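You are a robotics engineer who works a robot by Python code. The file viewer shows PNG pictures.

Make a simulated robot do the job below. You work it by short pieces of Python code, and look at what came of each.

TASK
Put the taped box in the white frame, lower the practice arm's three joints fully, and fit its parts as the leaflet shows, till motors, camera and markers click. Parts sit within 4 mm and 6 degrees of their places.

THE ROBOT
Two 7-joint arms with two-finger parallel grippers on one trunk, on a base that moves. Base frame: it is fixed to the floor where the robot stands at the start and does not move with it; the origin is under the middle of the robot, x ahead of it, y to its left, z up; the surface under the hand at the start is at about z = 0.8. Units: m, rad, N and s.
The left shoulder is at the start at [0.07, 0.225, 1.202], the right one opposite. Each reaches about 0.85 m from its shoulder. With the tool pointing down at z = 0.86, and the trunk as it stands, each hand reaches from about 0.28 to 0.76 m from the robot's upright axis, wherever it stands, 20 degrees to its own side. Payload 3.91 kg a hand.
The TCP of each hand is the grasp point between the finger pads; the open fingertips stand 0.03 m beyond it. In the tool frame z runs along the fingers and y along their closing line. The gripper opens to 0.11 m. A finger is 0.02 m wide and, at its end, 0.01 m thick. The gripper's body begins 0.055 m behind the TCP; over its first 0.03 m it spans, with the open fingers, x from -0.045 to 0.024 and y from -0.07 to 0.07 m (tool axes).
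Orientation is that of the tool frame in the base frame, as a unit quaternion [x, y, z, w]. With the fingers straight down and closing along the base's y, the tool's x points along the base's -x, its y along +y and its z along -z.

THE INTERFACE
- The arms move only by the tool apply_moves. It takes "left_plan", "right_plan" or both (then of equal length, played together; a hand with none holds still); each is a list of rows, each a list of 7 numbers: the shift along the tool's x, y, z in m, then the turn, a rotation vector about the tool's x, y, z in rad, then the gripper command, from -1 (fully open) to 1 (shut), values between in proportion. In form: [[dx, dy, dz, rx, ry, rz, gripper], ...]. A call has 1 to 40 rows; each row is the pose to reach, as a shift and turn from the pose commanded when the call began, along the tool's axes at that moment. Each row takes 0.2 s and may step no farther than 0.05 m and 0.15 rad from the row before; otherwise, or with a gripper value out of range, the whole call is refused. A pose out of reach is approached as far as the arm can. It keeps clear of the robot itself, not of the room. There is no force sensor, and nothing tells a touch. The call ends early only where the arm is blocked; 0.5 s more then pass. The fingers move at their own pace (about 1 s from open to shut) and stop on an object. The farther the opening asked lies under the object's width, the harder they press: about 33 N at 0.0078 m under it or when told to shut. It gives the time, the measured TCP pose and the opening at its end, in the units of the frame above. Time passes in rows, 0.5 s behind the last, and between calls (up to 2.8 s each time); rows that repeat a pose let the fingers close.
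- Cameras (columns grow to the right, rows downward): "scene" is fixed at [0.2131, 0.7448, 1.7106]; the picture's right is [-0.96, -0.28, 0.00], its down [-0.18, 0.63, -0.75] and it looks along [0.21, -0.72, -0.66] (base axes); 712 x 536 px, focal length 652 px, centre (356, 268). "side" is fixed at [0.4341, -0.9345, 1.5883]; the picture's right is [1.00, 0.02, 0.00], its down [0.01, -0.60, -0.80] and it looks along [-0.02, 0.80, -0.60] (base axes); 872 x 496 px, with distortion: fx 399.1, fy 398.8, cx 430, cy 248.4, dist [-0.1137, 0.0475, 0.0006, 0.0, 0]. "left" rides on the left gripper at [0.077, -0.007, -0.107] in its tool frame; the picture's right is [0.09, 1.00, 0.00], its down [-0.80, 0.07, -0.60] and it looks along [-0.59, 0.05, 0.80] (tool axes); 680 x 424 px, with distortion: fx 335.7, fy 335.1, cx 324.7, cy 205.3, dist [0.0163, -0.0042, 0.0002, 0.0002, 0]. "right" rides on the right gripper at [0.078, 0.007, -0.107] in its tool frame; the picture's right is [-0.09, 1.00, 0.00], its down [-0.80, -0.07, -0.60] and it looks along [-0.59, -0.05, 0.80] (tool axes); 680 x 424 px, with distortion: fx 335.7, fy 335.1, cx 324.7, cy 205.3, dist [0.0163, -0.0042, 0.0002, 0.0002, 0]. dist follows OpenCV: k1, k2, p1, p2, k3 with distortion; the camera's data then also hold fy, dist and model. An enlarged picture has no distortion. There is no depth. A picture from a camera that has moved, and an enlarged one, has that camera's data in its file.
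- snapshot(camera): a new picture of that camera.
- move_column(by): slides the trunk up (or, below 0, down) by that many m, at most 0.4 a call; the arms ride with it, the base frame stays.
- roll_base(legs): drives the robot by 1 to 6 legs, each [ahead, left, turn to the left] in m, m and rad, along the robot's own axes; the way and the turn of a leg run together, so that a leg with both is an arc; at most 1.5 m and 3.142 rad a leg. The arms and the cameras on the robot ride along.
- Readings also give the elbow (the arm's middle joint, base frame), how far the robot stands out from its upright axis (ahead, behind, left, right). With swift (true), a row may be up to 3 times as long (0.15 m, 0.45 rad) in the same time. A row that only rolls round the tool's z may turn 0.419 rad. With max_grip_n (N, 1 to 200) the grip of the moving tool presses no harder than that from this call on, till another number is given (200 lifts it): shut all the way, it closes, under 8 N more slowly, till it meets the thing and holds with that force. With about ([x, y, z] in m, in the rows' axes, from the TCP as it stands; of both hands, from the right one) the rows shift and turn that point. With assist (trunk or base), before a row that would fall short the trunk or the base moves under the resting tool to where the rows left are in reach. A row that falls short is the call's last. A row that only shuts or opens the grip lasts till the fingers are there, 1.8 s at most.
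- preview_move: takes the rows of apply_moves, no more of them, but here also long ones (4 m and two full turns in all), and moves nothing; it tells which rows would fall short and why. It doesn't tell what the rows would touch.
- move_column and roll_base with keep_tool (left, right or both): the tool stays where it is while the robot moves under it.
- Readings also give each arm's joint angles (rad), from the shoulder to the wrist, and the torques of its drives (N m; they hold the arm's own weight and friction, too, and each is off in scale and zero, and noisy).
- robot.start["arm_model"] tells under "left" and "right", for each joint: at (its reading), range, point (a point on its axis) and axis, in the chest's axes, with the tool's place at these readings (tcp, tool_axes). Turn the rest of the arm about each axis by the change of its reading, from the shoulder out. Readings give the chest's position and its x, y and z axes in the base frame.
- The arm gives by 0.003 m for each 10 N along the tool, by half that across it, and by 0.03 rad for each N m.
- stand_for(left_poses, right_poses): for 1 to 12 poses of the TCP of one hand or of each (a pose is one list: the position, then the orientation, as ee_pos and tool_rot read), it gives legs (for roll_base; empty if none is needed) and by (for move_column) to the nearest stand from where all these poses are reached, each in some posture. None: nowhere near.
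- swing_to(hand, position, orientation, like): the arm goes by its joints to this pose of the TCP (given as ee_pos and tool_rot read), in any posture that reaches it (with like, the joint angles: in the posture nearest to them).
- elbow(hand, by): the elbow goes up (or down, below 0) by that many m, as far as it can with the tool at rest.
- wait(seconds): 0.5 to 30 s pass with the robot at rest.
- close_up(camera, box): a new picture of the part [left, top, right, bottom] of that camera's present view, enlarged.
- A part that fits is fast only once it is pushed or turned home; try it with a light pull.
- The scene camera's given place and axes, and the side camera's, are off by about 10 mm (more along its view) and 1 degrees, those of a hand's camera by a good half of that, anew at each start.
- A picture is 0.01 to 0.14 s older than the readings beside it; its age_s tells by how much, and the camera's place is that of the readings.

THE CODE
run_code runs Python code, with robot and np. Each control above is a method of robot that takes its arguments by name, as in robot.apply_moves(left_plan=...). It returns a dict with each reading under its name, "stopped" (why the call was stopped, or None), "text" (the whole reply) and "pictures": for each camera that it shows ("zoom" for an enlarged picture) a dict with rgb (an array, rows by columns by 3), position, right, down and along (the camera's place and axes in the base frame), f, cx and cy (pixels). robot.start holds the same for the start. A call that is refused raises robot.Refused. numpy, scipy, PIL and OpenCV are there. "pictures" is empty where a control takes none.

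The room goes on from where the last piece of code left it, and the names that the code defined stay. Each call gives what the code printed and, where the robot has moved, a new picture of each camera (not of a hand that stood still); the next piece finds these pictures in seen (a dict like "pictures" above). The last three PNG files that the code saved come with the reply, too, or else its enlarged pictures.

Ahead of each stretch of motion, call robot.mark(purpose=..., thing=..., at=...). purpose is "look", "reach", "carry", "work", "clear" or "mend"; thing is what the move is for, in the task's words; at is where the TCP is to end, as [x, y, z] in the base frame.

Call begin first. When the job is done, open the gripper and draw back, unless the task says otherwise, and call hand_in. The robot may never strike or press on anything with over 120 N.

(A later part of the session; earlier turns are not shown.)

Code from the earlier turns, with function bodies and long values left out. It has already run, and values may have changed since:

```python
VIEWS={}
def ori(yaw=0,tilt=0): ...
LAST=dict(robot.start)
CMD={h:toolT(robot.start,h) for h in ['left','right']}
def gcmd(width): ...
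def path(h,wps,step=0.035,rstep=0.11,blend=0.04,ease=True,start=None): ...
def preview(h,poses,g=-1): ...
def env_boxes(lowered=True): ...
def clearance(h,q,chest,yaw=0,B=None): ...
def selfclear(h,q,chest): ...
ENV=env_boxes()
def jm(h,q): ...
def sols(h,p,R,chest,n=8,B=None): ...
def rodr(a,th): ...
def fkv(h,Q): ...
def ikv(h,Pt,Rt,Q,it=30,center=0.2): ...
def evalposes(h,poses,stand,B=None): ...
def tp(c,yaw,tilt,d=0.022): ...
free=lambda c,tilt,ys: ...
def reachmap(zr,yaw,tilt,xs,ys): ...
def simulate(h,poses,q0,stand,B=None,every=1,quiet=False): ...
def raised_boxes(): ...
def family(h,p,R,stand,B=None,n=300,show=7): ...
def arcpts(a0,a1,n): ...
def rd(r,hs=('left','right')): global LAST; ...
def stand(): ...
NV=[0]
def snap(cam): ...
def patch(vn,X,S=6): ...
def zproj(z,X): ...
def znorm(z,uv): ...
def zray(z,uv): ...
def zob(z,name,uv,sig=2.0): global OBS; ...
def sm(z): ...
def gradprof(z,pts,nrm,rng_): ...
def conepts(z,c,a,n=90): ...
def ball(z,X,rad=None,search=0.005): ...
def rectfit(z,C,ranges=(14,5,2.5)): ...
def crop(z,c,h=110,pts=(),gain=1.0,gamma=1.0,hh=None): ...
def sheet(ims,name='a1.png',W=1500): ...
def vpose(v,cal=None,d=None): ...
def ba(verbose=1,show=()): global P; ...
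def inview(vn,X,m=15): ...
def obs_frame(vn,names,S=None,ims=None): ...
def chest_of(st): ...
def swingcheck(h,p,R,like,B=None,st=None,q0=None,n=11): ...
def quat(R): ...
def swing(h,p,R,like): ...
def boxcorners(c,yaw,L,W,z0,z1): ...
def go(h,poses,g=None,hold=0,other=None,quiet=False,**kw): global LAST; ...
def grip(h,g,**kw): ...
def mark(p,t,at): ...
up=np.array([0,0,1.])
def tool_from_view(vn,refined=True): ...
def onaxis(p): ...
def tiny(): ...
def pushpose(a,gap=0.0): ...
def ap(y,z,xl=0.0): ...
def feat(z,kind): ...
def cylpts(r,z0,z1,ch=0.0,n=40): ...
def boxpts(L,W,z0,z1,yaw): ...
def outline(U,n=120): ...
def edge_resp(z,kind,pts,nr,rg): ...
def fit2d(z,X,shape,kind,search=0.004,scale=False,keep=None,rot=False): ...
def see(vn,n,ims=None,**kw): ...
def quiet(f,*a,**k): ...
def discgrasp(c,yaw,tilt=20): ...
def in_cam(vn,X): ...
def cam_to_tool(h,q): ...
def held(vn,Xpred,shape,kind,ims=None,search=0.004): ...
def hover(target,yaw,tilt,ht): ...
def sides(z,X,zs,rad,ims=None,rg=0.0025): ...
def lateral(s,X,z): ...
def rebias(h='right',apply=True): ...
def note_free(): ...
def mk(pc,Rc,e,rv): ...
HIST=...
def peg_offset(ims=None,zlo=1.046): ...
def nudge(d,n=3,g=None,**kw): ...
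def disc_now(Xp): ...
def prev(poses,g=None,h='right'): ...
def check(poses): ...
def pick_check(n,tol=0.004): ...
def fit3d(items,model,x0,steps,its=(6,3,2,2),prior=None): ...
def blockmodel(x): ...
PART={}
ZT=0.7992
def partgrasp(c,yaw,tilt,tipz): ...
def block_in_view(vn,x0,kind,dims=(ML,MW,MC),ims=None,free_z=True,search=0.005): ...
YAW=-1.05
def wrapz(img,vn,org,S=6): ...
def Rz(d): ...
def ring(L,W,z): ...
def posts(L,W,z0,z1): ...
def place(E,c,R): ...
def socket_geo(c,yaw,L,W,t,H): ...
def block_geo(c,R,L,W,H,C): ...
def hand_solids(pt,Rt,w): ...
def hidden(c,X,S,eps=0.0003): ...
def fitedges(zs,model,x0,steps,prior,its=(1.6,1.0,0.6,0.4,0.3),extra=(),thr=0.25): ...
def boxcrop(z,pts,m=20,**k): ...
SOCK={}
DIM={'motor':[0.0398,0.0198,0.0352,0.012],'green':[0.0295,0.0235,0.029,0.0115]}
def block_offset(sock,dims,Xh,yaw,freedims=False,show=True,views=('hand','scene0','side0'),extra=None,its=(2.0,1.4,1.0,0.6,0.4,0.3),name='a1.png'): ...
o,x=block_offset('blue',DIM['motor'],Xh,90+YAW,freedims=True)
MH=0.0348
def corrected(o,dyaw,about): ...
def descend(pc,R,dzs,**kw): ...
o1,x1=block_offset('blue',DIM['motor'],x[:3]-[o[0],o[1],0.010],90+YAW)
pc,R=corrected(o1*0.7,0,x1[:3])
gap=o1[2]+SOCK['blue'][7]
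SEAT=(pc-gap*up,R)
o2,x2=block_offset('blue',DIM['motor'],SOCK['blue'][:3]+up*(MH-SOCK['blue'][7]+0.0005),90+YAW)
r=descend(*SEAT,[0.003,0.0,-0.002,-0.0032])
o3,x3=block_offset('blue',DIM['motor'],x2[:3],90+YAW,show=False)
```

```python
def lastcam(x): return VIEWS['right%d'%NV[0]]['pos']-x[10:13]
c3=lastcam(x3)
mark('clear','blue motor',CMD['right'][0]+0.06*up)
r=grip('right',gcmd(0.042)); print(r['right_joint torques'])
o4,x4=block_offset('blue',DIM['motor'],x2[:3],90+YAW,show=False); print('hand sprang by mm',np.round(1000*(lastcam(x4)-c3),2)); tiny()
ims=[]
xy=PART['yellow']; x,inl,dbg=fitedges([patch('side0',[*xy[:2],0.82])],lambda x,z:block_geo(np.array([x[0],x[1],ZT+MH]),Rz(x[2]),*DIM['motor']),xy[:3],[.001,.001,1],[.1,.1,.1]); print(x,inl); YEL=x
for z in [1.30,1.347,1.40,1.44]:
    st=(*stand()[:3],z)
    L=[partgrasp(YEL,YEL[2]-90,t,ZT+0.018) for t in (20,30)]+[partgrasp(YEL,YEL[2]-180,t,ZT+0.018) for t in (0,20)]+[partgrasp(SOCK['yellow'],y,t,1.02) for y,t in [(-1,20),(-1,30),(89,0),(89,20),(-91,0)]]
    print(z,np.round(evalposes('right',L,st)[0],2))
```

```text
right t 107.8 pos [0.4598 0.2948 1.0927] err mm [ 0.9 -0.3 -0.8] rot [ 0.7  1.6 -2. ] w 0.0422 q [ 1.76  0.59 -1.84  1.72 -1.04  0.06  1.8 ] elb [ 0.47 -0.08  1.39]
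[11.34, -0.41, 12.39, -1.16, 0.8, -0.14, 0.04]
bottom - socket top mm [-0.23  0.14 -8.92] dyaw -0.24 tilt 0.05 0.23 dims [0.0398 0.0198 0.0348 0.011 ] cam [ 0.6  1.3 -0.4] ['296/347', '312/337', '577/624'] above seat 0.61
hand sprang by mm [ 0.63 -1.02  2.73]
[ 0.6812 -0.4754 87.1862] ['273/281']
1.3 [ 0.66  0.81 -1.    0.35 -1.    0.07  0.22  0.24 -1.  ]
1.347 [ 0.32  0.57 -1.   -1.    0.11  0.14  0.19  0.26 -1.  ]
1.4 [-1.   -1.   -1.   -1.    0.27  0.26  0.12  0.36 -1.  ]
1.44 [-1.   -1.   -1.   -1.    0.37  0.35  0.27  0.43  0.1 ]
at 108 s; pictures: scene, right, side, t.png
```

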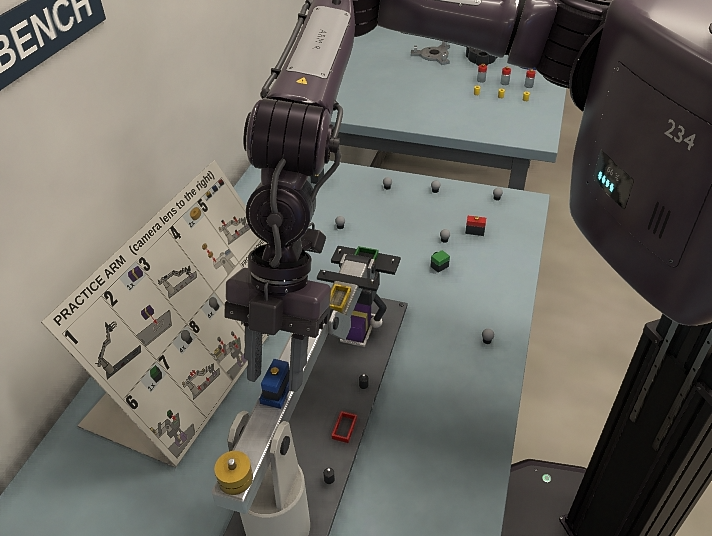

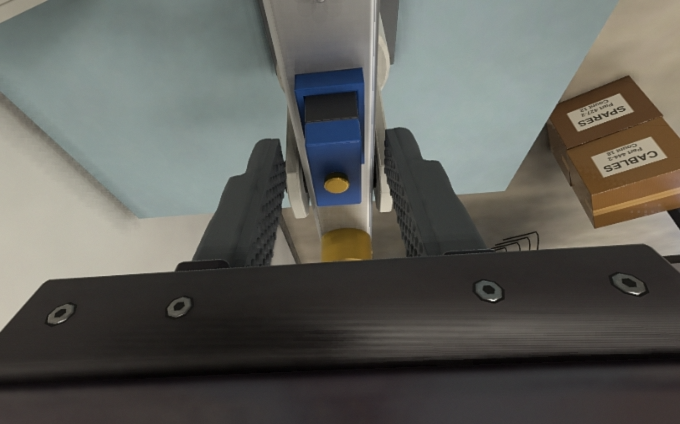

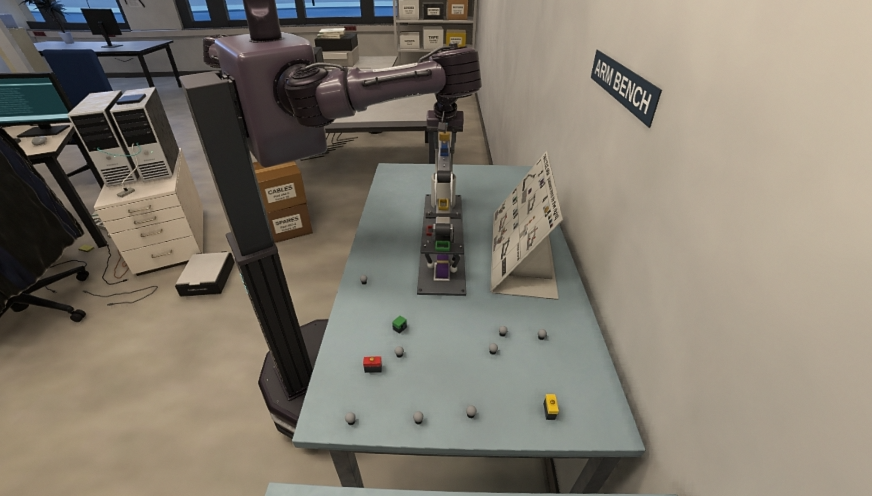

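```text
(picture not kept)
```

```python
def part_on_table(n,c,yaw,dims,views,ims=None,its=(2.5,1.6,1.0,0.6,0.4,0.3)):
    """fit a standing block; the hand picture's own shift is free when a fixed camera sees it too"""
    vr=snap('right'); pt,Rt=tool_from_view(vr); zs=[patch(vr,np.array([c[0],c[1],ZT+dims[2]/2]),2.2)]
    x,inl,dbg=fitedges(zs,lambda x,z:block_geo(x[:3],Rz(x[3]),*dims),[c[0],c[1],ZT+dims[2],yaw],[.001]*3+[1],[.1,.1,.3,.3],extra=hand_solids(pt,Rt,LAST['right_grip_width']),its=its)
    a,b=map(int,inl[0].split('/')); ht=Rt.T@(x[:3]-pt); print(n,'seen at',x,inl,'in tool',ht)
    if ims is not None: ims.append(boxcrop(zs[0],dbg[0]))
    if a<0.55*b: raise RuntimeError('part not where expected')
    return x,ht
p0,R=CMD['right']
G=partgrasp(YEL,YEL[2]-90,22,ZT+0.0185); PRE=(G[0]+[-0.015,0.0,0.05],G[1])
pa=path('right',[(p0+0.07*up,R),((0.57,0.08,1.17),ori(52,20)),((0.63,-0.27,1.05),ori(10,20)),PRE],step=0.044,blend=0.04)
pa+=path('right',[G],start=PRE,step=0.02)
check(pa); prev(pa); print(len(pa))
mark('reach','yellow motor',G[0]); go('right',pa,[gcmd(0.042)]*4+[gcmd(0.062)]*(len(pa)-4)); print(note_free())
ims=[]; x,HT=part_on_table('yellow',YEL,YEL[2],DIM['motor'],None,ims); sheet(ims)
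```

```text
min margin 0.14 max err 0.0000 min clear 0.087 table [ 0.52  1.23 -1.82  0.44  0.01  0.57  2.29]
27
right t 113.8 pos [ 0.6722 -0.4763  0.8444] err mm [-1.  -1.3 -1.1] rot [-0.3 -2.6 -1.9] w 0.0623 q [ 0.62  1.23 -2.2   0.46  0.26  0.52  2.6 ] elb [ 0.38 -0.3   1.25]
[-0.1 -0.1 -0.1  0.1 -0.2 -0.2]
yellow seen at [ 0.6824 -0.4755  0.8345 87.7871] ['212/228'] in tool [-0.0048  0.0009  0.0149]
at 114 s; pictures: scene, right, side, a1.png
```

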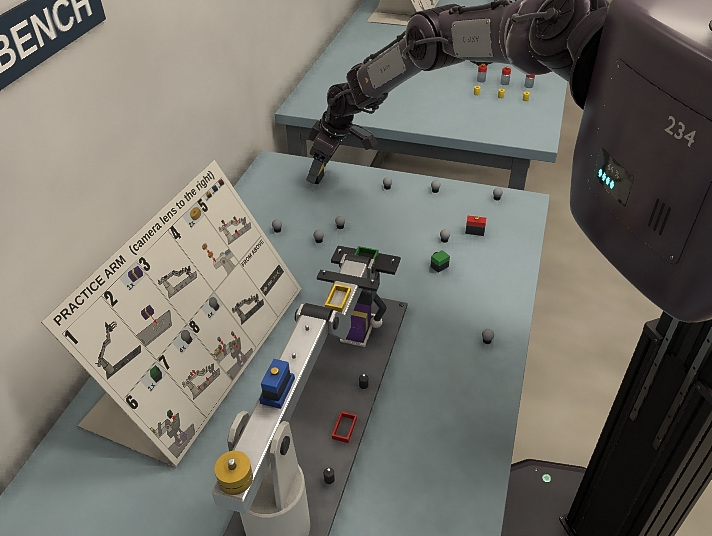

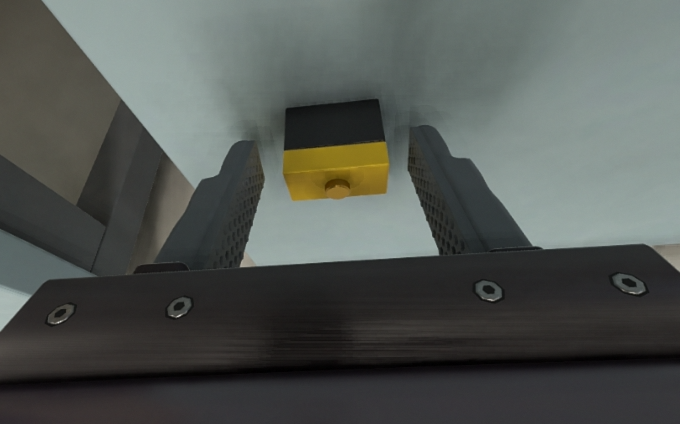

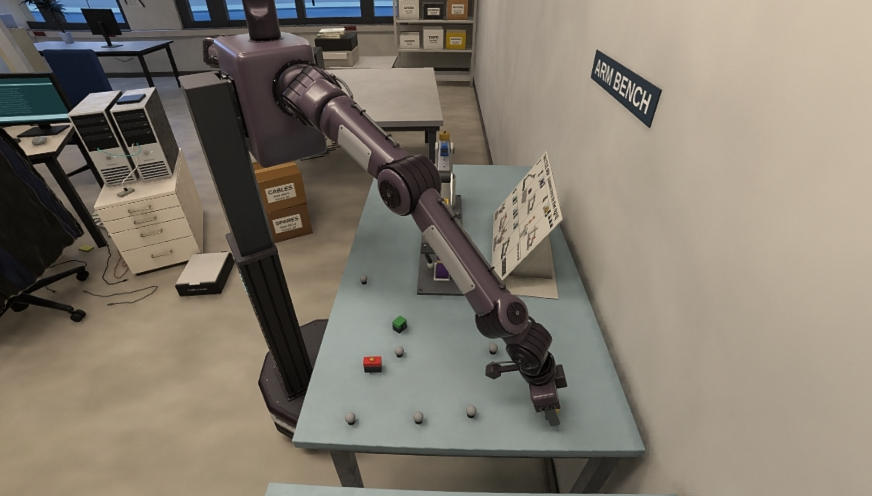

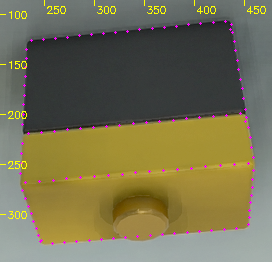

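```python
def column(by):
    r=robot.move_column(by=by)
    for h in CMD: CMD[h]=(CMD[h][0]+by*up,CMD[h][1])
    for i,(a,b,c,d) in enumerate(HIST): HIST[i]=(a+by*up,b,c+by*up,d)
    rd(r,('right',)); print(r['chest position'],r['trunk travel left (down, up)']); return r
HT[1]=0
r=grip('right',1); assert 0.036<r['right_grip_width']<0.042
HV=hover(SOCK['yellow'][:3]+up*(0.005+MH),SOCK['yellow'][3]-90,22,HT)
mark('carry','yellow motor',HV[0]-0.014*up)
column(0.085); note_free()
p2=path('right',[((0.58,-0.2,1.06),ori(0,22)),((0.5,0.02,1.10),HV[1]),(HV[0]+[0,0,0.05],HV[1]),HV],step=0.04,blend=0.025)
q=simulate('right',p2,LAST['right_joint angles'],stand(),every=3)
print(preview('right',p2,1))
family('right',*HV,stand(),ENV)
```

```text
right t 115.8 pos [ 0.6722 -0.4753  0.847 ] err mm [-0.9 -0.2  1.6] rot [ 1.6  1.5 -1.3] w 0.039 q [ 0.66  1.24 -2.22  0.5   0.25  0.51  2.58] elb [ 0.38 -0.3   1.25]
right t 117.4 pos [ 0.6717 -0.4737  0.93  ] err mm [-1.4  1.4 -0.4] rot [1.3 1.5 0.6] w 0.039 q [ 0.67  1.24 -2.25  0.5   0.26  0.5   2.6 ] elb [ 0.38 -0.3   1.34]
[-0.0078, 0.0372, 1.4324] [-0.928, 0.012]
0 [ 0.6662 -0.455   0.9397] [ 0.83  1.34 -2.19  0.71  0.06  0.44  2.37] m 0.37 e 0.000 cl 0.181 table elb [ 0.38 -0.31  1.37]
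3 [ 0.6331 -0.357   0.986 ] [ 1.07  1.68 -1.93  1.35 -0.38  0.05  2.02] m 0.63 e 0.000 cl 0.201 leaflet elb [ 0.33 -0.36  1.43]
6 [ 0.5996 -0.2581  1.0326] [ 1.08  1.79 -1.74  1.75 -0.59 -0.21  2.11] m 0.76 e 0.000 cl 0.164 leaflet elb [ 0.31 -0.37  1.45]
9 [ 0.5645 -0.1573  1.0678] [ 1.1   1.74 -1.6   2.02 -0.82 -0.41  2.35] m 0.50 e 0.000 cl 0.150 fore elb [ 0.32 -0.37  1.45]
12 [ 0.526  -0.0515  1.087 ] [ 1.14  1.48 -1.49  2.15 -1.16 -0.58  2.77] m 0.23 e 0.000 cl 0.122 elbow elb [ 0.38 -0.32  1.42]
15 [0.4739 0.0447 1.0955] [ 1.22  1.09 -1.51  2.16 -1.47 -0.65  3.  ] m 0.00 e 0.077 cl 0.082 elbow elb [ 0.44 -0.23  1.38]
18 [0.4443 0.0727 1.0404] [ 0.96  0.93 -1.4   2.06 -1.47 -0.84  3.  ] m 0.00 e 0.085 cl 0.030 elbow elb [ 0.44 -0.2   1.33]
right hand would fall short: row 15, 16, 17, 18, 19 (row 15: joint 5, 7 at its end (1 is at the shoulder); short by 0.018 m and 0.0 rad; another posture of the arm reaches the last pose; with assist the robot looks for a place from which the rows are in reach)
    [ 1.73  0.73 -2.33  2.11 -1.08 -0.57 -2.76] m 0.24 elb [ 0.47 -0.13  1.46] cl 0.031 elbow
    [ 1.21  0.92 -1.69  2.07 -1.4  -0.76 -2.92] m 0.07 elb [ 0.45 -0.19  1.36] cl 0.031 elbow
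    [-0.09  0.6  -0.62  2.13  0.89 -1.62  0.5 ] m 0.38 elb [ 0.26 -0.24  1.18] cl 0.031 elbow
    [-0.24  0.25 -0.04  2.14 -0.76 -1.61  1.53] m 0.37 elb [ 0.17 -0.2   1.15] cl 0.031 elbow
    [-0.22  0.2   0.    2.12 -0.96 -1.63  1.65] m 0.38 elb [ 0.17 -0.18  1.14] cl 0.031 elbow
at 117 s; pictures: scene, right, left, side
```

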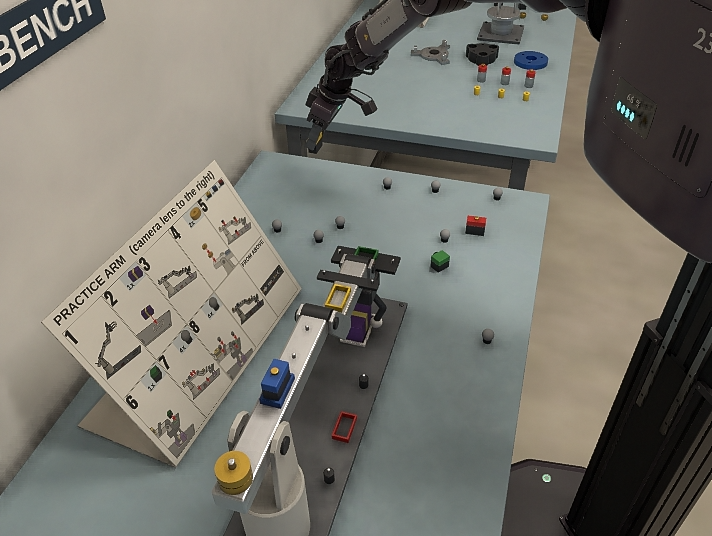

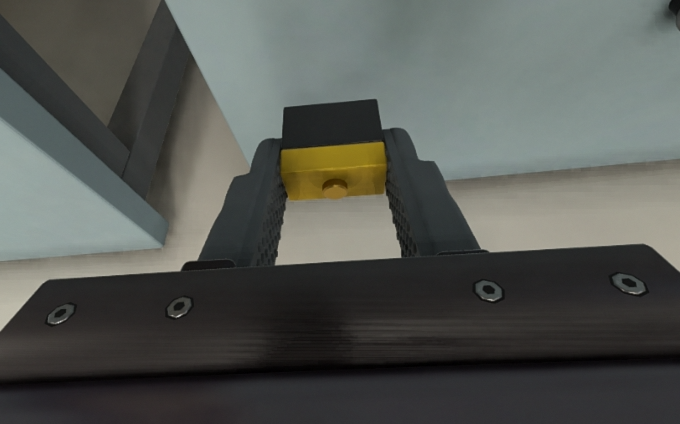

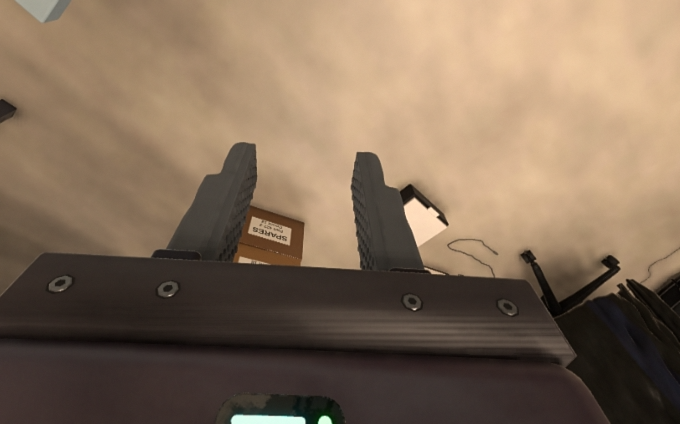

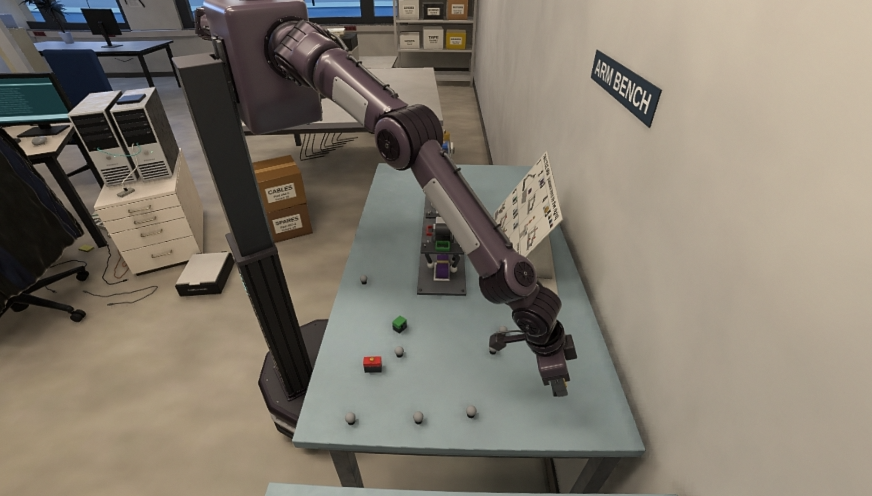

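```python
UPP=(HV[0]+[0.01,-0.01,0.065],HV[1])
for like in ([-0.1,0.3,-0.1,2.25,-0.7,-1.75,1.5],[-0.05,0.55,-0.5,2.25,0.5,-1.75,0.8]):
    q1=swingcheck('right',*UPP,like,n=9)
tiny()
```

```text
end q [-0.21  0.05  0.09  2.28 -0.67 -1.8   1.19] e 0.0000 m 0.21
  0.0 [ 0.668 -0.474  0.934] [ 0.38 -0.02 -0.93] elb [ 0.38 -0.3   1.34] cl 0.175 table
  0.1 [ 0.633 -0.323  0.819] [ 0.4   0.09 -0.91] elb [ 0.38 -0.27  1.3 ] cl 0.055 table
  0.2 [ 0.564 -0.156  0.753] [ 0.37  0.17 -0.91] elb [ 0.37 -0.25  1.26] cl -0.014 table
  0.4 [0.485 0.005 0.749] [ 0.32  0.24 -0.92] elb [ 0.35 -0.22  1.22] cl -0.077 hand
  0.5 [0.425 0.135 0.802] [ 0.27  0.29 -0.92] elb [ 0.32 -0.2   1.19] cl -0.009 bar
  0.6 [0.402 0.212 0.89 ] [ 0.26  0.33 -0.91] elb [ 0.28 -0.19  1.17] cl -0.006 elbow
  0.8 [0.415 0.224 0.983] [ 0.3   0.31 -0.9 ] elb [ 0.24 -0.17  1.15] cl -0.015 elbow
  0.9 [0.443 0.17  1.056] [ 0.35  0.21 -0.91] elb [ 0.19 -0.16  1.14] cl 0.038 elbow
  1.0 [0.454 0.063 1.105] [ 0.37 -0.01 -0.93] elb [ 0.15 -0.14  1.14] cl 0.095 elbow
end q [-0.14  0.56 -0.37  2.28  0.52 -1.78  0.66] e 0.0000 m 0.22
  0.0 [ 0.668 -0.474  0.934] [ 0.38 -0.02 -0.93] elb [ 0.38 -0.3   1.34] cl 0.175 table
  0.1 [ 0.653 -0.348  0.853] [ 0.48  0.12 -0.87] elb [ 0.38 -0.29  1.31] cl 0.087 table
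  0.2 [ 0.624 -0.217  0.811] [ 0.57  0.2  -0.79] elb [ 0.37 -0.27  1.29] cl 0.028 table
  0.4 [ 0.589 -0.095  0.808] [ 0.64  0.22 -0.73] elb [ 0.36 -0.26  1.26] cl -0.019 hand
  0.5 [0.555 0.002 0.841] [ 0.68  0.19 -0.71] elb [ 0.35 -0.26  1.24] cl -0.057 hand
  0.6 [0.527 0.067 0.897] [ 0.68  0.12 -0.73] elb [ 0.33 -0.25  1.22] cl -0.045 fore
  0.8 [0.504 0.097 0.966] [ 0.62  0.05 -0.78] elb [ 0.3  -0.25  1.2 ] cl -0.053 elbow
  0.9 [0.482 0.093 1.038] [ 0.51  0.   -0.86] elb [ 0.27 -0.24  1.19] cl 0.023 elbow
  1.0 [0.454 0.063 1.105] [ 0.37 -0.01 -0.93] elb [ 0.24 -0.24  1.18] cl 0.095 elbow
at 117 s; pictures: t.png
```

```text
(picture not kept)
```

```python
mark('carry','yellow motor',HV[0]-0.014*up)
r=robot.elbow(hand='right',by=-0.15); rd(r,('right',)); note_free()
HV=hover(SOCK['yellow'][:3]+up*(0.005+MH),SOCK['yellow'][3]-90,22,HT)
p2=path('right',[((0.58,-0.2,1.05),ori(0,22)),((0.5,0.02,1.085),HV[1]),(HV[0]+[0,0,0.042],HV[1]),HV],step=0.04,blend=0.022)
check(p2); t=preview('right',p2,1); print(t)
if 'every row' in t:
    go('right',p2); print(note_free())
    vr=snap('right'); pt,Rt=tool_from_view(vr)
    o,x=block_offset('yellow',DIM['motor'],pt+Rt@HT,SOCK['yellow'][3])
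```

```text
right t 119.7 pos [ 0.6736 -0.4751  0.9298] err mm [ 0.6 -0.1 -0.5] rot [1.2 1.4 0.7] w 0.039 q [ 0.38  1.12 -0.88  0.2  -0.64  0.44  1.38] elb [ 0.38 -0.29  1.3 ]
min margin 0.00 max err 0.0942 min clear 0.031 elbow [ 0.92  0.92 -1.35  2.05 -1.47 -0.86  3.  ]
right hand would fall short: row 15, 16, 17, 18 (row 15: joint 5, 7 at its end (1 is at the shoulder); short by 0.034 m and 0.0 rad; another posture of the arm reaches the last pose; with assist the robot looks for a place from which the rows are in reach)
at 120 s; pictures: scene, side
```

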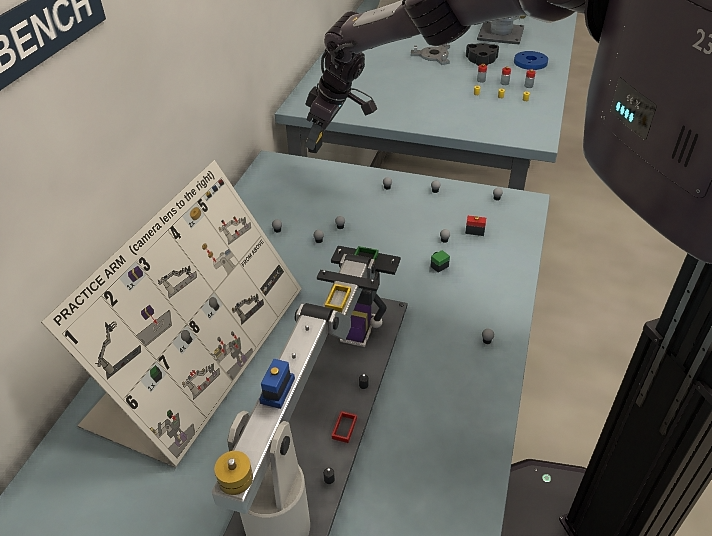

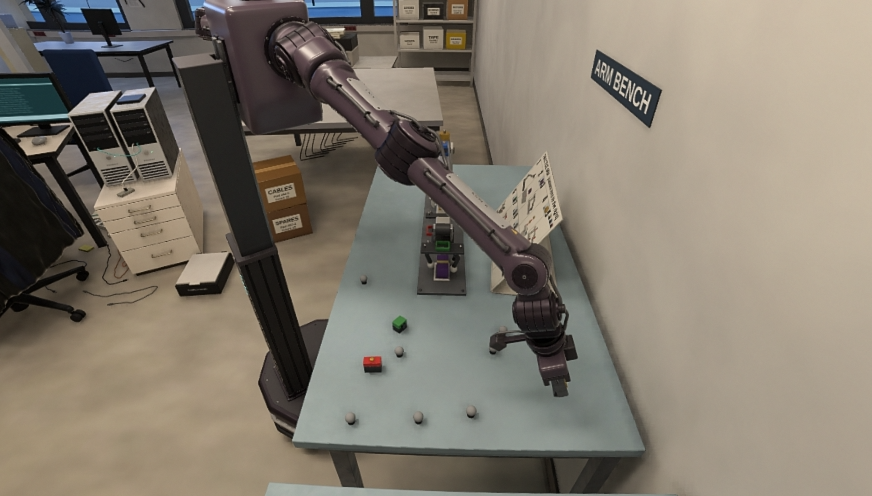

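```python
MIDY=(np.array([0.635,-0.36,0.98]),ori(-1,22))
family('right',*MIDY,stand(),ENV)
pm=path('right',[MIDY],step=0.04); prev(pm)
go('right',pm)
r=robot.elbow(hand='right',by=-0.25); rd(r,('right',)); note_free()
p2=path('right',[((0.57,-0.17,1.055),ori(0,22)),((0.5,0.02,1.085),HV[1]),(HV[0]+[0,0,0.042],HV[1]),HV],step=0.04,blend=0.022)
check(p2); t=preview('right',p2,1); print(t)
if 'every row' in t:
    go('right',p2); print(note_free())
    vr=snap('right'); pt,Rt=tool_from_view(vr)
    o,x=block_offset('yellow',DIM['motor'],pt+Rt@HT,SOCK['yellow'][3])
```

```text
[ 1.75  1.71 -2.5   1.31 -0.46  0.03  1.9 ] m 0.06 elb [ 0.32 -0.37  1.41] cl 0.203 leaflet
    [ 1.13  1.66 -2.01  1.32 -0.36  0.07  2.02] m 0.56 elb [ 0.33 -0.36  1.43] cl 0.203 leaflet
    [ 0.64  1.65 -1.58  1.32 -0.31  0.09  2.07] m 0.92 elb [ 0.34 -0.35  1.44] cl 0.203 leaflet
    [ 0.55  1.65 -1.5   1.33 -0.31  0.09  2.07] m 0.92 elb [ 0.34 -0.35  1.44] cl 0.203 leaflet
    [-0.02  1.67 -1.    1.33 -0.24  0.1   2.14] m 0.86 elb [ 0.35 -0.35  1.45] cl 0.203 leaflet
    [-0.85  1.2   0.47  1.27 -0.72 -0.13  1.59] m 0.30 elb [ 0.28 -0.37  1.35] cl 0.203 leaflet
    [-0.57  0.95  0.62  1.22 -0.93 -0.38  1.27] m 0.54 elb [ 0.25 -0.35  1.29] cl 0.203 leaflet
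    [ 0.13  0.32  1.29  1.27 -0.68 -1.25 -0.  ] m 0.72 elb [ 0.27 -0.17  1.16] cl 0.203 leaflet
    [ 0.12  0.33  1.29  1.27 -0.69 -1.24  0.02] m 0.73 elb [ 0.27 -0.18  1.16] cl 0.203 leaflet
    [ 0.68  0.28  1.5   1.22  0.91 -1.12 -1.84] m 0.55 elb [ 0.37 -0.09  1.21] cl 0.182 fore
    [ 1.35  0.59  2.17  1.22  0.92 -0.37 -2.77] m 0.23 elb [ 0.46 -0.12  1.37] cl 0.203 leaflet
    [ 2.75  1.44  2.44  1.33 -0.17  0.11  2.21] m 0.13 elb [ 0.36 -0.34  1.45] cl 0.203 leaflet
    [ 2.61  1.41  2.53  1.34 -0.13  0.12  2.26] m 0.04 elb [ 0.37 -0.33  1.46] cl 0.203 leaflet
right t 121.7 pos [ 0.6336 -0.3565  0.98  ] err mm [-1.4  3.5  0. ] rot [ 0.7 -0.2  3.3] w 0.039 q [-0.43  1.74 -0.72  1.37 -0.13  0.1   2.25] elb [ 0.37 -0.33  1.46]
right t 125.2 pos [ 0.6338 -0.357   0.9805] err mm [-1.2  3.   0.5] rot [-0.9  1.7  1. ] w 0.039 q [ 0.51  1.68 -1.46  1.37 -0.29  0.07  2.09] elb [ 0.34 -0.36  1.44]
min margin 0.00 max err 0.0992 min clear 0.031 elbow [ 0.96  0.93 -1.39  2.06 -1.47 -0.85  3.  ]
right hand would fall short: row 12, 13, 14, 15 (row 12: joint 5, 7 at its end (1 is at the shoulder); short by 0.038 m and 0.0 rad; another posture of the arm reaches the last pose; with assist the robot looks for a place from which the rows are in reach)
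at 125 s; pictures: scene, right, side
```

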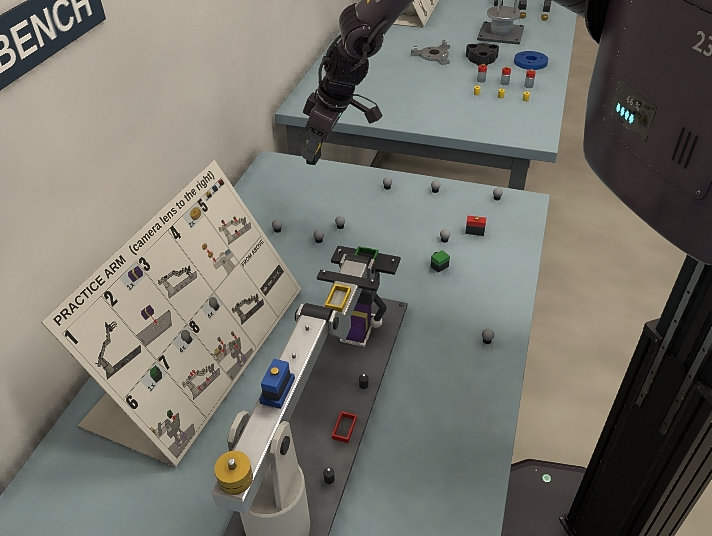

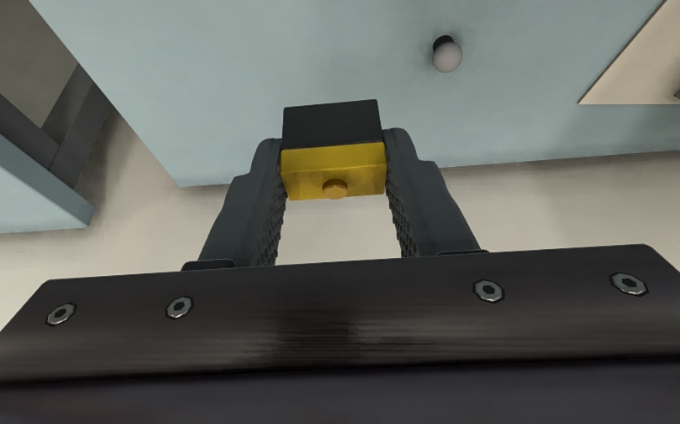

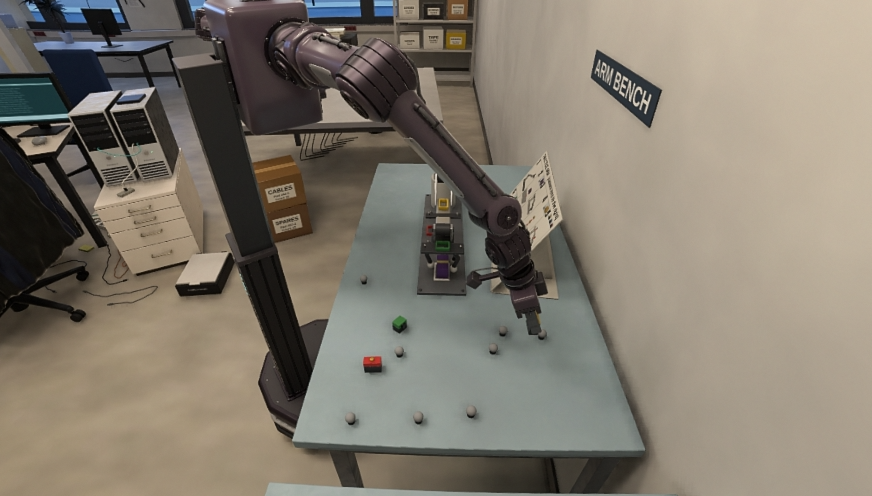

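```python
def selfmotion(q,p,R,st,sign=-1,n=150,h='right'):
    Rz_=Rz(st[2]); c=chest_of(st); Pt=(Rz_.T@(np.array(p)-c))[None]; Rt=(Rz_.T@R)[None]; Q=np.array([q],float); prevn=None; out=[]
    for i in range(n):
        pp,RR,pts,axs=fkv(h,Q); J=np.concatenate([np.cross(axs,pp[:,None]-pts),axs],2)[0].T; nv=np.linalg.svd(J)[2][-1]
        if prevn is None: nv*=sign*np.sign(fkv(h,Q+0.01*nv)[2][0,3,2]-pts[0,3,2])
        elif nv@prevn<0: nv=-nv
        prevn=nv; Q,e,m,pts=ikv(h,Pt,Rt,Q+0.05*nv,it=3,center=0)
        if m[0]<0.02: break
        out.append((pts[0,3,2]+c[2],m[0],Q[0].copy()))
    return out
st=stand(); qn=np.array(LAST['right_joint angles'])
for via in [(0.58,-0.1,1.06),(0.62,-0.05,1.08),(0.60,0.05,1.08),(0.56,0.07,1.07),(0.62,0.1,1.1)]:
    for yw in [0,25]:
        R=ori(yw,22); pa=path('right',[((0.6,-0.2,1.04),ori(yw/2,22)),(via,R)],step=0.04,blend=0.02)
        pb=path('right',[(HV[0]+[0.02,0,0.04],HV[1]),HV],step=0.04,blend=0.015,start=(np.array(via),R))
        t=preview('right',pa+pb,1); q=quiet(simulate,'right',pa,qn,st,quiet=True); s=selfmotion(q,via,R,st)
        k=int(np.argmin([a[0] for a in s])) if s else None
        print(via,yw,t[:75],'|',np.round(q,1),'->',None if not s else (round(s[k][0],2),round(min(a[1] for a in s[:k+1]),2),np.round(s[k][2],1)))
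tiny()
```

```text
(0.58, -0.1, 1.06) 0 right hand would fall short: row 13, 14, 15, 16 (row 13: joint 5, 7 at its  | [ 0.7  1.6 -1.1  2.  -0.9 -0.5  2.5] -> (np.float64(1.24), np.float64(0.02), array([-0.2,  0.8,  0.3,  1.9, -1.4, -0.9,  2.1]))
(0.58, -0.1, 1.06) 25 right hand would fall short: row 14, 15, 16 (row 14: joint 5, 7 at its end  | [ 0.7  1.6 -1.2  2.  -0.7 -0.3  2. ] -> (np.float64(1.4), np.float64(0.03), array([ 2.1,  1.7, -2.5,  1.9, -0.9, -0.3,  1.9]))
(0.62, -0.05, 1.08) 0 right hand would fall short: row 15, 16, 17, 18 (row 15: joint 5, 7 at its  | [ 0.8  1.3 -1.1  1.8 -1.2 -0.5  2.5] -> (np.float64(1.28), np.float64(0.03), array([ 0.2,  1. , -0.1,  1.7, -1.4, -0.8,  2.3]))
(0.62, -0.05, 1.08) 25 right hand would fall short: row 16, 17, 18 (row 16: joint 5, 7 at its end  | [ 0.8  1.5 -1.   1.8 -1.  -0.3  2. ] -> (np.float64(1.25), np.float64(0.04), array([ 0. ,  0.9,  0.2,  1.7, -1.4, -0.7,  1.7]))
(0.6, 0.05, 1.08) 0 right hand would fall short: row 15, 16, 17, 18 (row 15: joint 5, 7 at its  | [ 1.   1.1 -1.2  1.7 -1.3 -0.6  2.7] -> (np.float64(1.32), np.float64(0.02), array([ 0.8,  1. , -0.9,  1.7, -1.4, -0.7,  2.7]))
(0.6, 0.05, 1.08) 25 right hand would fall short: row 16, 17, 18, 19 (row 16: joint 5, 7 at its  | [ 0.9  1.2 -1.1  1.8 -1.1 -0.5  2.2] -> (np.float64(1.25), np.float64(0.03), array([ 0.4,  0.9, -0.3,  1.7, -1.4, -0.8,  1.9]))
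(0.56, 0.07, 1.07) 0 right hand would fall short: row 15, 16, 17, 18 (row 15: joint 5, 7 at its  | [ 1.   1.  -1.2  1.8 -1.4 -0.7  2.9] -> (np.float64(1.32), np.float64(0.02), array([ 0.9,  1. , -1.1,  1.8, -1.4, -0.7,  2.8]))
(0.56, 0.07, 1.07) 25 right hand would fall short: row 17, 18, 19, 20 (row 17: joint 5, 7 at its  | [ 0.9  1.1 -1.1  1.9 -1.2 -0.6  2.3] -> (np.float64(1.25), np.float64(0.02), array([ 0.4,  0.9, -0.4,  1.8, -1.4, -0.8,  2.1]))
(0.62, 0.1, 1.1) 0 right hand would fall short: row 17, 18, 19, 20, 21 (row 17: joint 5, 7 at  | [ 1.2  0.9 -1.3  1.6 -1.4 -0.6  2.8] -> (np.float64(1.35), np.float64(0.03), array([ 1.1,  0.9, -1.2,  1.6, -1.4, -0.6,  2.7]))
(0.62, 0.1, 1.1) 25 right hand would fall short: row 18, 19, 20, 21 (row 18: joint 5, 7 at its  | [ 1.1  1.  -1.2  1.6 -1.2 -0.5  2.2] -> (np.float64(1.28), np.float64(0.03), array([ 0.7,  0.8, -0.6,  1.6, -1.4, -0.8,  2. ]))
at 125 s; pictures: scene, side, t.png
```

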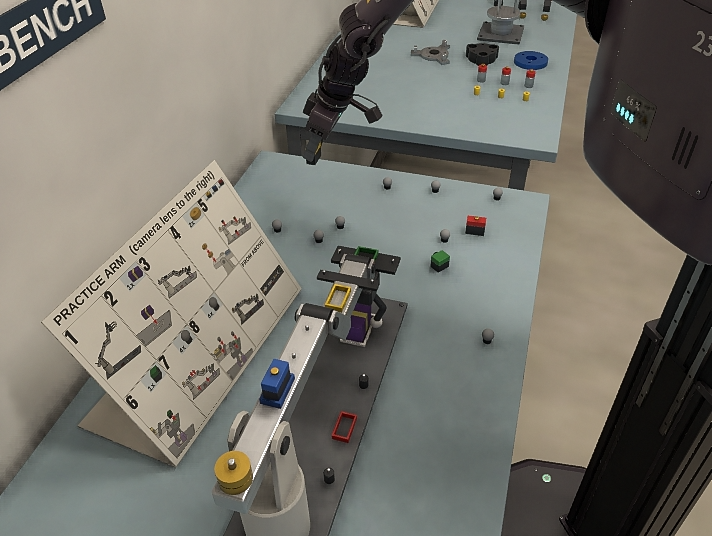

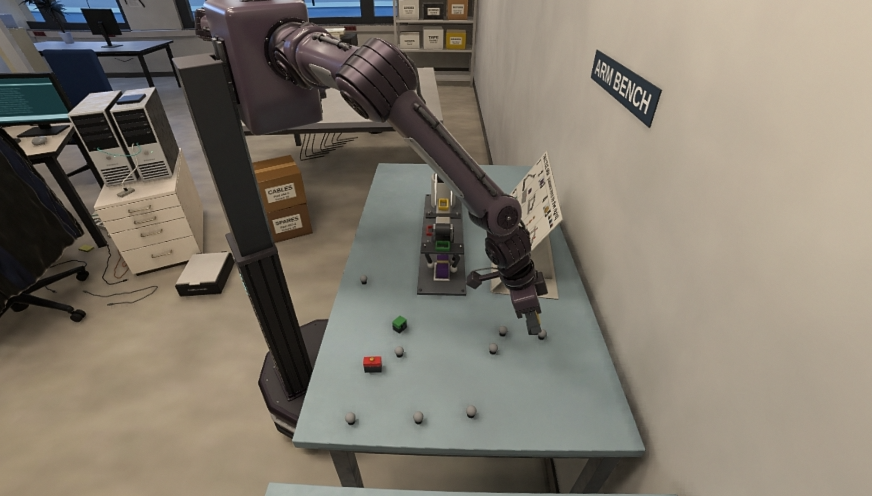

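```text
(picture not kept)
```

```python
for via,yw in [((0.58,-0.2,0.95),10),((0.56,-0.2,0.91),10),((0.5,-0.22,0.91),10),((0.56,-0.2,0.93),35),((0.6,-0.12,0.97),25)]:
    R=ori(yw,22); pa=path('right',[(via,R)],step=0.04,blend=0.02)
    pb=path('right',[((0.55,-0.1,1.05),ori(yw/2,22)),(HV[0]+[0.02,-0.01,0.042],HV[1]),HV],step=0.04,blend=0.015,start=(np.array(via),R))
    t=preview('right',pa+pb,1); q=quiet(simulate,'right',pa,qn,st,quiet=True); s=selfmotion(q,via,R,st)
    k=int(np.argmin([a[0] for a in s])) if s else None
    print(via,yw,t[:75],'|',np.round(q,1),'->',None if not s else (round(s[k][0],2),round(min(a[1] for a in s[:k+1]),2),np.round(s[k][2],1)))
HV2=hover(SOCK['yellow'][:3]+up*(0.005+MH),SOCK['yellow'][3]+90,22,HT)
p2=path('right',[((0.55,-0.2,1.06),ori(65,22)),((0.48,-0.02,1.10),ori(140,22)),(HV2[0]+[0,0,0.045],HV2[1]),HV2],step=0.04,rstep=0.135,blend=0.022)
print(len(p2),preview('right',p2,1)); simulate('right',p2,qn,st,every=4)
tiny()
```

```text
(0.58, -0.2, 0.95) 10 right hand would fall short: row 14, 15, 16, 17 (row 14: joint 5, 7 at its  | [ 0.5  1.6 -1.4  1.7 -0.3 -0.3  2. ] -> (np.float64(1.42), np.float64(0.04), array([ 1.6,  1.6, -2.5,  1.7, -0.3, -0.3,  2. ]))
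(0.56, -0.2, 0.91) 10 right hand would fall short: row 15, 16, 17, 18 (row 15: joint 5, 7 at its  | [ 0.5  1.5 -1.5  1.6 -0.2 -0.3  2. ] -> (np.float64(1.13), np.float64(0.32), array([-0.1, -0.1,  1. ,  1.6, -0.5, -1.1, -0.1]))
(0.5, -0.22, 0.91) 10 right hand would fall short: row 16, 17, 18, 19 (row 16: joint 5, 7 at its  | [ 0.4  1.6 -1.6  1.8 -0.  -0.3  2. ] -> (np.float64(1.41), np.float64(0.04), array([ 1.4,  1.6, -2.5,  1.8, -0.1, -0.3,  2. ]))
(0.56, -0.2, 0.93) 35 right hand would fall short: row 16, 17, 18 (row 16: joint 5, 7 at its end  | [ 0.4  1.6 -1.4  1.6 -0.2 -0.1  1.6] -> (np.float64(1.41), np.float64(0.03), array([ 1.5,  1.6, -2.5,  1.6, -0.2, -0.1,  1.6]))
(0.6, -0.12, 0.97) 25 right hand would fall short: row 15, 16, 17, 18 (row 15: joint 5, 7 at its  | [ 0.6  1.5 -1.3  1.7 -0.5 -0.3  1.8] -> (np.float64(1.13), np.float64(0.35), array([ 0. , -0. ,  0.9,  1.6, -0.8, -1.3,  0.1]))
26 right hand would fall short: row 25 (row 25: joint 5, 7 at its end (1 is at the shoulder); short by 0.015 m and 3.334 rad; another posture of the arm reaches the last pose; with assist the robot looks for a place from which the rows are in reach)
0 [ 0.6292 -0.349   0.9854] [ 0.51  1.68 -1.45  1.38 -0.29  0.09  2.02] m 0.88 e 0.000 cl 0.200 leaflet elb [ 0.34 -0.35  1.44]
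4 [ 0.5903 -0.2759  1.022 ] [ 0.47  1.83 -1.39  1.65 -0.27  0.17  1.59] m 0.74 e 0.000 cl 0.193 leaflet elb [ 0.32 -0.36  1.48]
8 [ 0.5517 -0.2028  1.0582] [ 0.43  1.91 -1.24  1.83 -0.39  0.28  1.18] m 0.66 e 0.000 cl 0.187 leaflet elb [ 0.31 -0.36  1.51]
12 [ 0.5229 -0.1302  1.0755] [ 0.37  1.83 -0.99  1.9  -0.67  0.34  0.77] m 0.61 e 0.000 cl 0.166 leaflet elb [ 0.33 -0.35  1.49]
16 [ 0.4947 -0.0577  1.0916] [ 0.36  1.55 -0.65  1.88 -1.17  0.26  0.33] m 0.29 e 0.000 cl 0.159 fore elb [ 0.36 -0.34  1.42]
20 [0.4742 0.0143 1.0946] [ 1.02  1.23 -1.19  1.78 -1.47  0.18 -0.01] m 0.00 e 0.003 cl 0.101 elbow elb [ 0.42 -0.27  1.38]
24 [0.4643 0.0724 1.0567] [ 1.54  0.91 -1.94  1.63 -1.27  0.33 -0.24] m 0.20 e 0.000 cl 0.047 elbow elb [ 0.46 -0.17  1.42]
25 [0.4643 0.0724 1.0404] [ 1.54  0.88 -2.01  1.61 -1.2   0.34 -0.23] m 0.27 e 0.000 cl 0.030 elbow elb [ 0.46 -0.17  1.42]
at 125 s; pictures: scene, side, t.png
```

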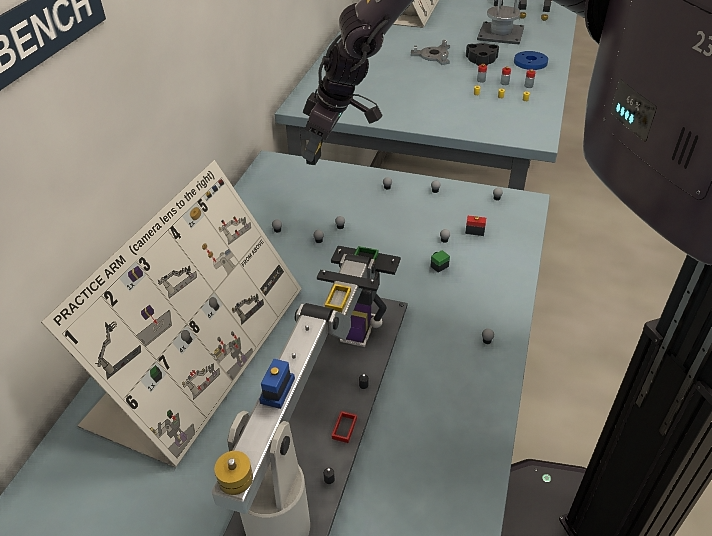

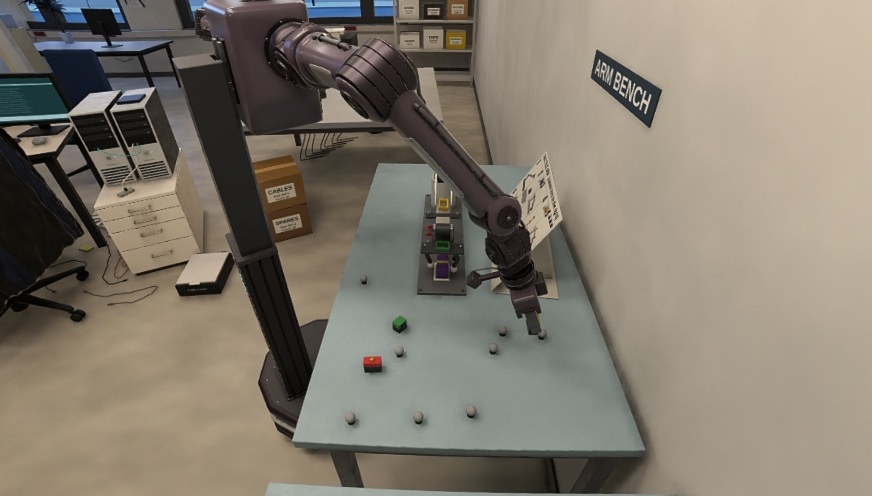

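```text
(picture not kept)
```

```python
via=np.array([0.59,-0.12,0.98]); R=ori(15,22); pa=path('right',[(via,R)],step=0.04)
q=quiet(simulate,'right',pa,qn,st,quiet=True); s=selfmotion(q,via,R,st)
print(np.round(q,2)); print([(round(a[0],2),round(a[1],2)) for a in s[::6]])
zz=np.array([a[0] for a in s]); k=int(zz.argmin())
print('clear',min(clearance('right',a[2],chest_of(st),np.radians(st[2]))[0] for a in s[:k]))
assert zz[k]<1.2 and np.all(np.diff(zz[:k])<1e-4) and min(a[1] for a in s[:k])>0.15
prev(pa); mark('carry','yellow motor',HV[0]-0.014*up); go('right',pa)
r=robot.elbow(hand='right',by=-0.25); rd(r,('right',)); note_free()
p2=path('right',[((0.56,-0.06,1.07),ori(8,22)),(HV[0]+[0,0,0.045],HV[1]),HV],step=0.04,blend=0.022)
check(p2); t=preview('right',p2,1); print(t)
if 'every row' in t:
    go('right',p2); print(note_free())
    vr=snap('right'); pt,Rt=tool_from_view(vr)
    o,x=block_offset('yellow',DIM['motor'],pt+Rt@HT,SOCK['yellow'][3])
```

```text
[ 0.6   1.5  -1.29  1.76 -0.56 -0.36  2.02]
[(np.float64(1.4), np.float64(0.75)), (np.float64(1.4), np.float64(0.75)), (np.float64(1.39), np.float64(0.75)), (np.float64(1.39), np.float64(0.76)), (np.float64(1.38), np.float64(0.76)), (np.float64(1.35), np.float64(0.77)), (np.float64(1.32), np.float64(0.67)), (np.float64(1.28), np.float64(0.57)), (np.float64(1.24), np.float64(0.49)), (np.float64(1.2), np.float64(0.43)), (np.float64(1.17), np.float64(0.39)), (np.float64(1.15), np.float64(0.4)), (np.float64(1.14), np.float64(0.45)), (np.float64(1.13), np.float64(0.47)), (np.float64(1.13), np.float64(0.38)), (np.float64(1.13), np.float64(0.31)), (np.float64(1.13), np.float64(0.26)), (np.float64(1.13), np.float64(0.22)), (np.float64(1.14), np.float64(0.19)), (np.float64(1.14), np.float64(0.16)), (np.float64(1.14), np.float64(0.14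)), (np.float64(1.15), np.float64(0.13)), (np.float64(1.16), np.float64(0.11)), (np.float64(1.17), np.float64(0.08)), (np.float64(1.19), np.float64(0.06))]
clear 0.07695052197348493
right t 127.8 pos [ 0.5896 -0.1195  0.9808] err mm [-0.4  0.5  0.8] rot [-0.1  2.2 -0.1] w 0.039 q [ 0.58  1.52 -1.28  1.79 -0.55 -0.37  2.02] elb [ 0.37 -0.34  1.41]
right t 131.4 pos [ 0.5896 -0.1183  0.9825] err mm [-0.4  1.7  2.5] rot [10.4 -2.3  1.6] w 0.039 q [-0.33  0.62  0.43  1.72 -1.05 -0.84  1.28] elb [ 0.23 -0.29  1.2 ]
min margin 0.00 max err 0.0990 min clear 0.031 elbow [ 0.94  0.93 -1.37  2.06 -1.47 -0.85  3.  ]
every row is in reach
right t 135.9 pos [0.4458 0.0746 1.0405] err mm [1.5 1.9 0.1] rot [-0.5 -6.5 -3.1] w 0.039 q [-0.28  0.37 -0.17  2.18 -0.35 -1.6   1.29] elb [ 0.19 -0.23  1.16]
[ 0.1  0.1  0.   0.  -0.3 -0.3]
bottom - socket top mm [-1.33  2.36  7.55] dyaw 0.11 tilt 0.10 -0.30 dims [0.0398 0.0198 0.0348 0.011 ] cam [ 0.9 -1.1 -0.6] ['239/305', '201/213', '304/337'] above seat 17.55
at 136 s; pictures: scene, right, side, a1.png
```

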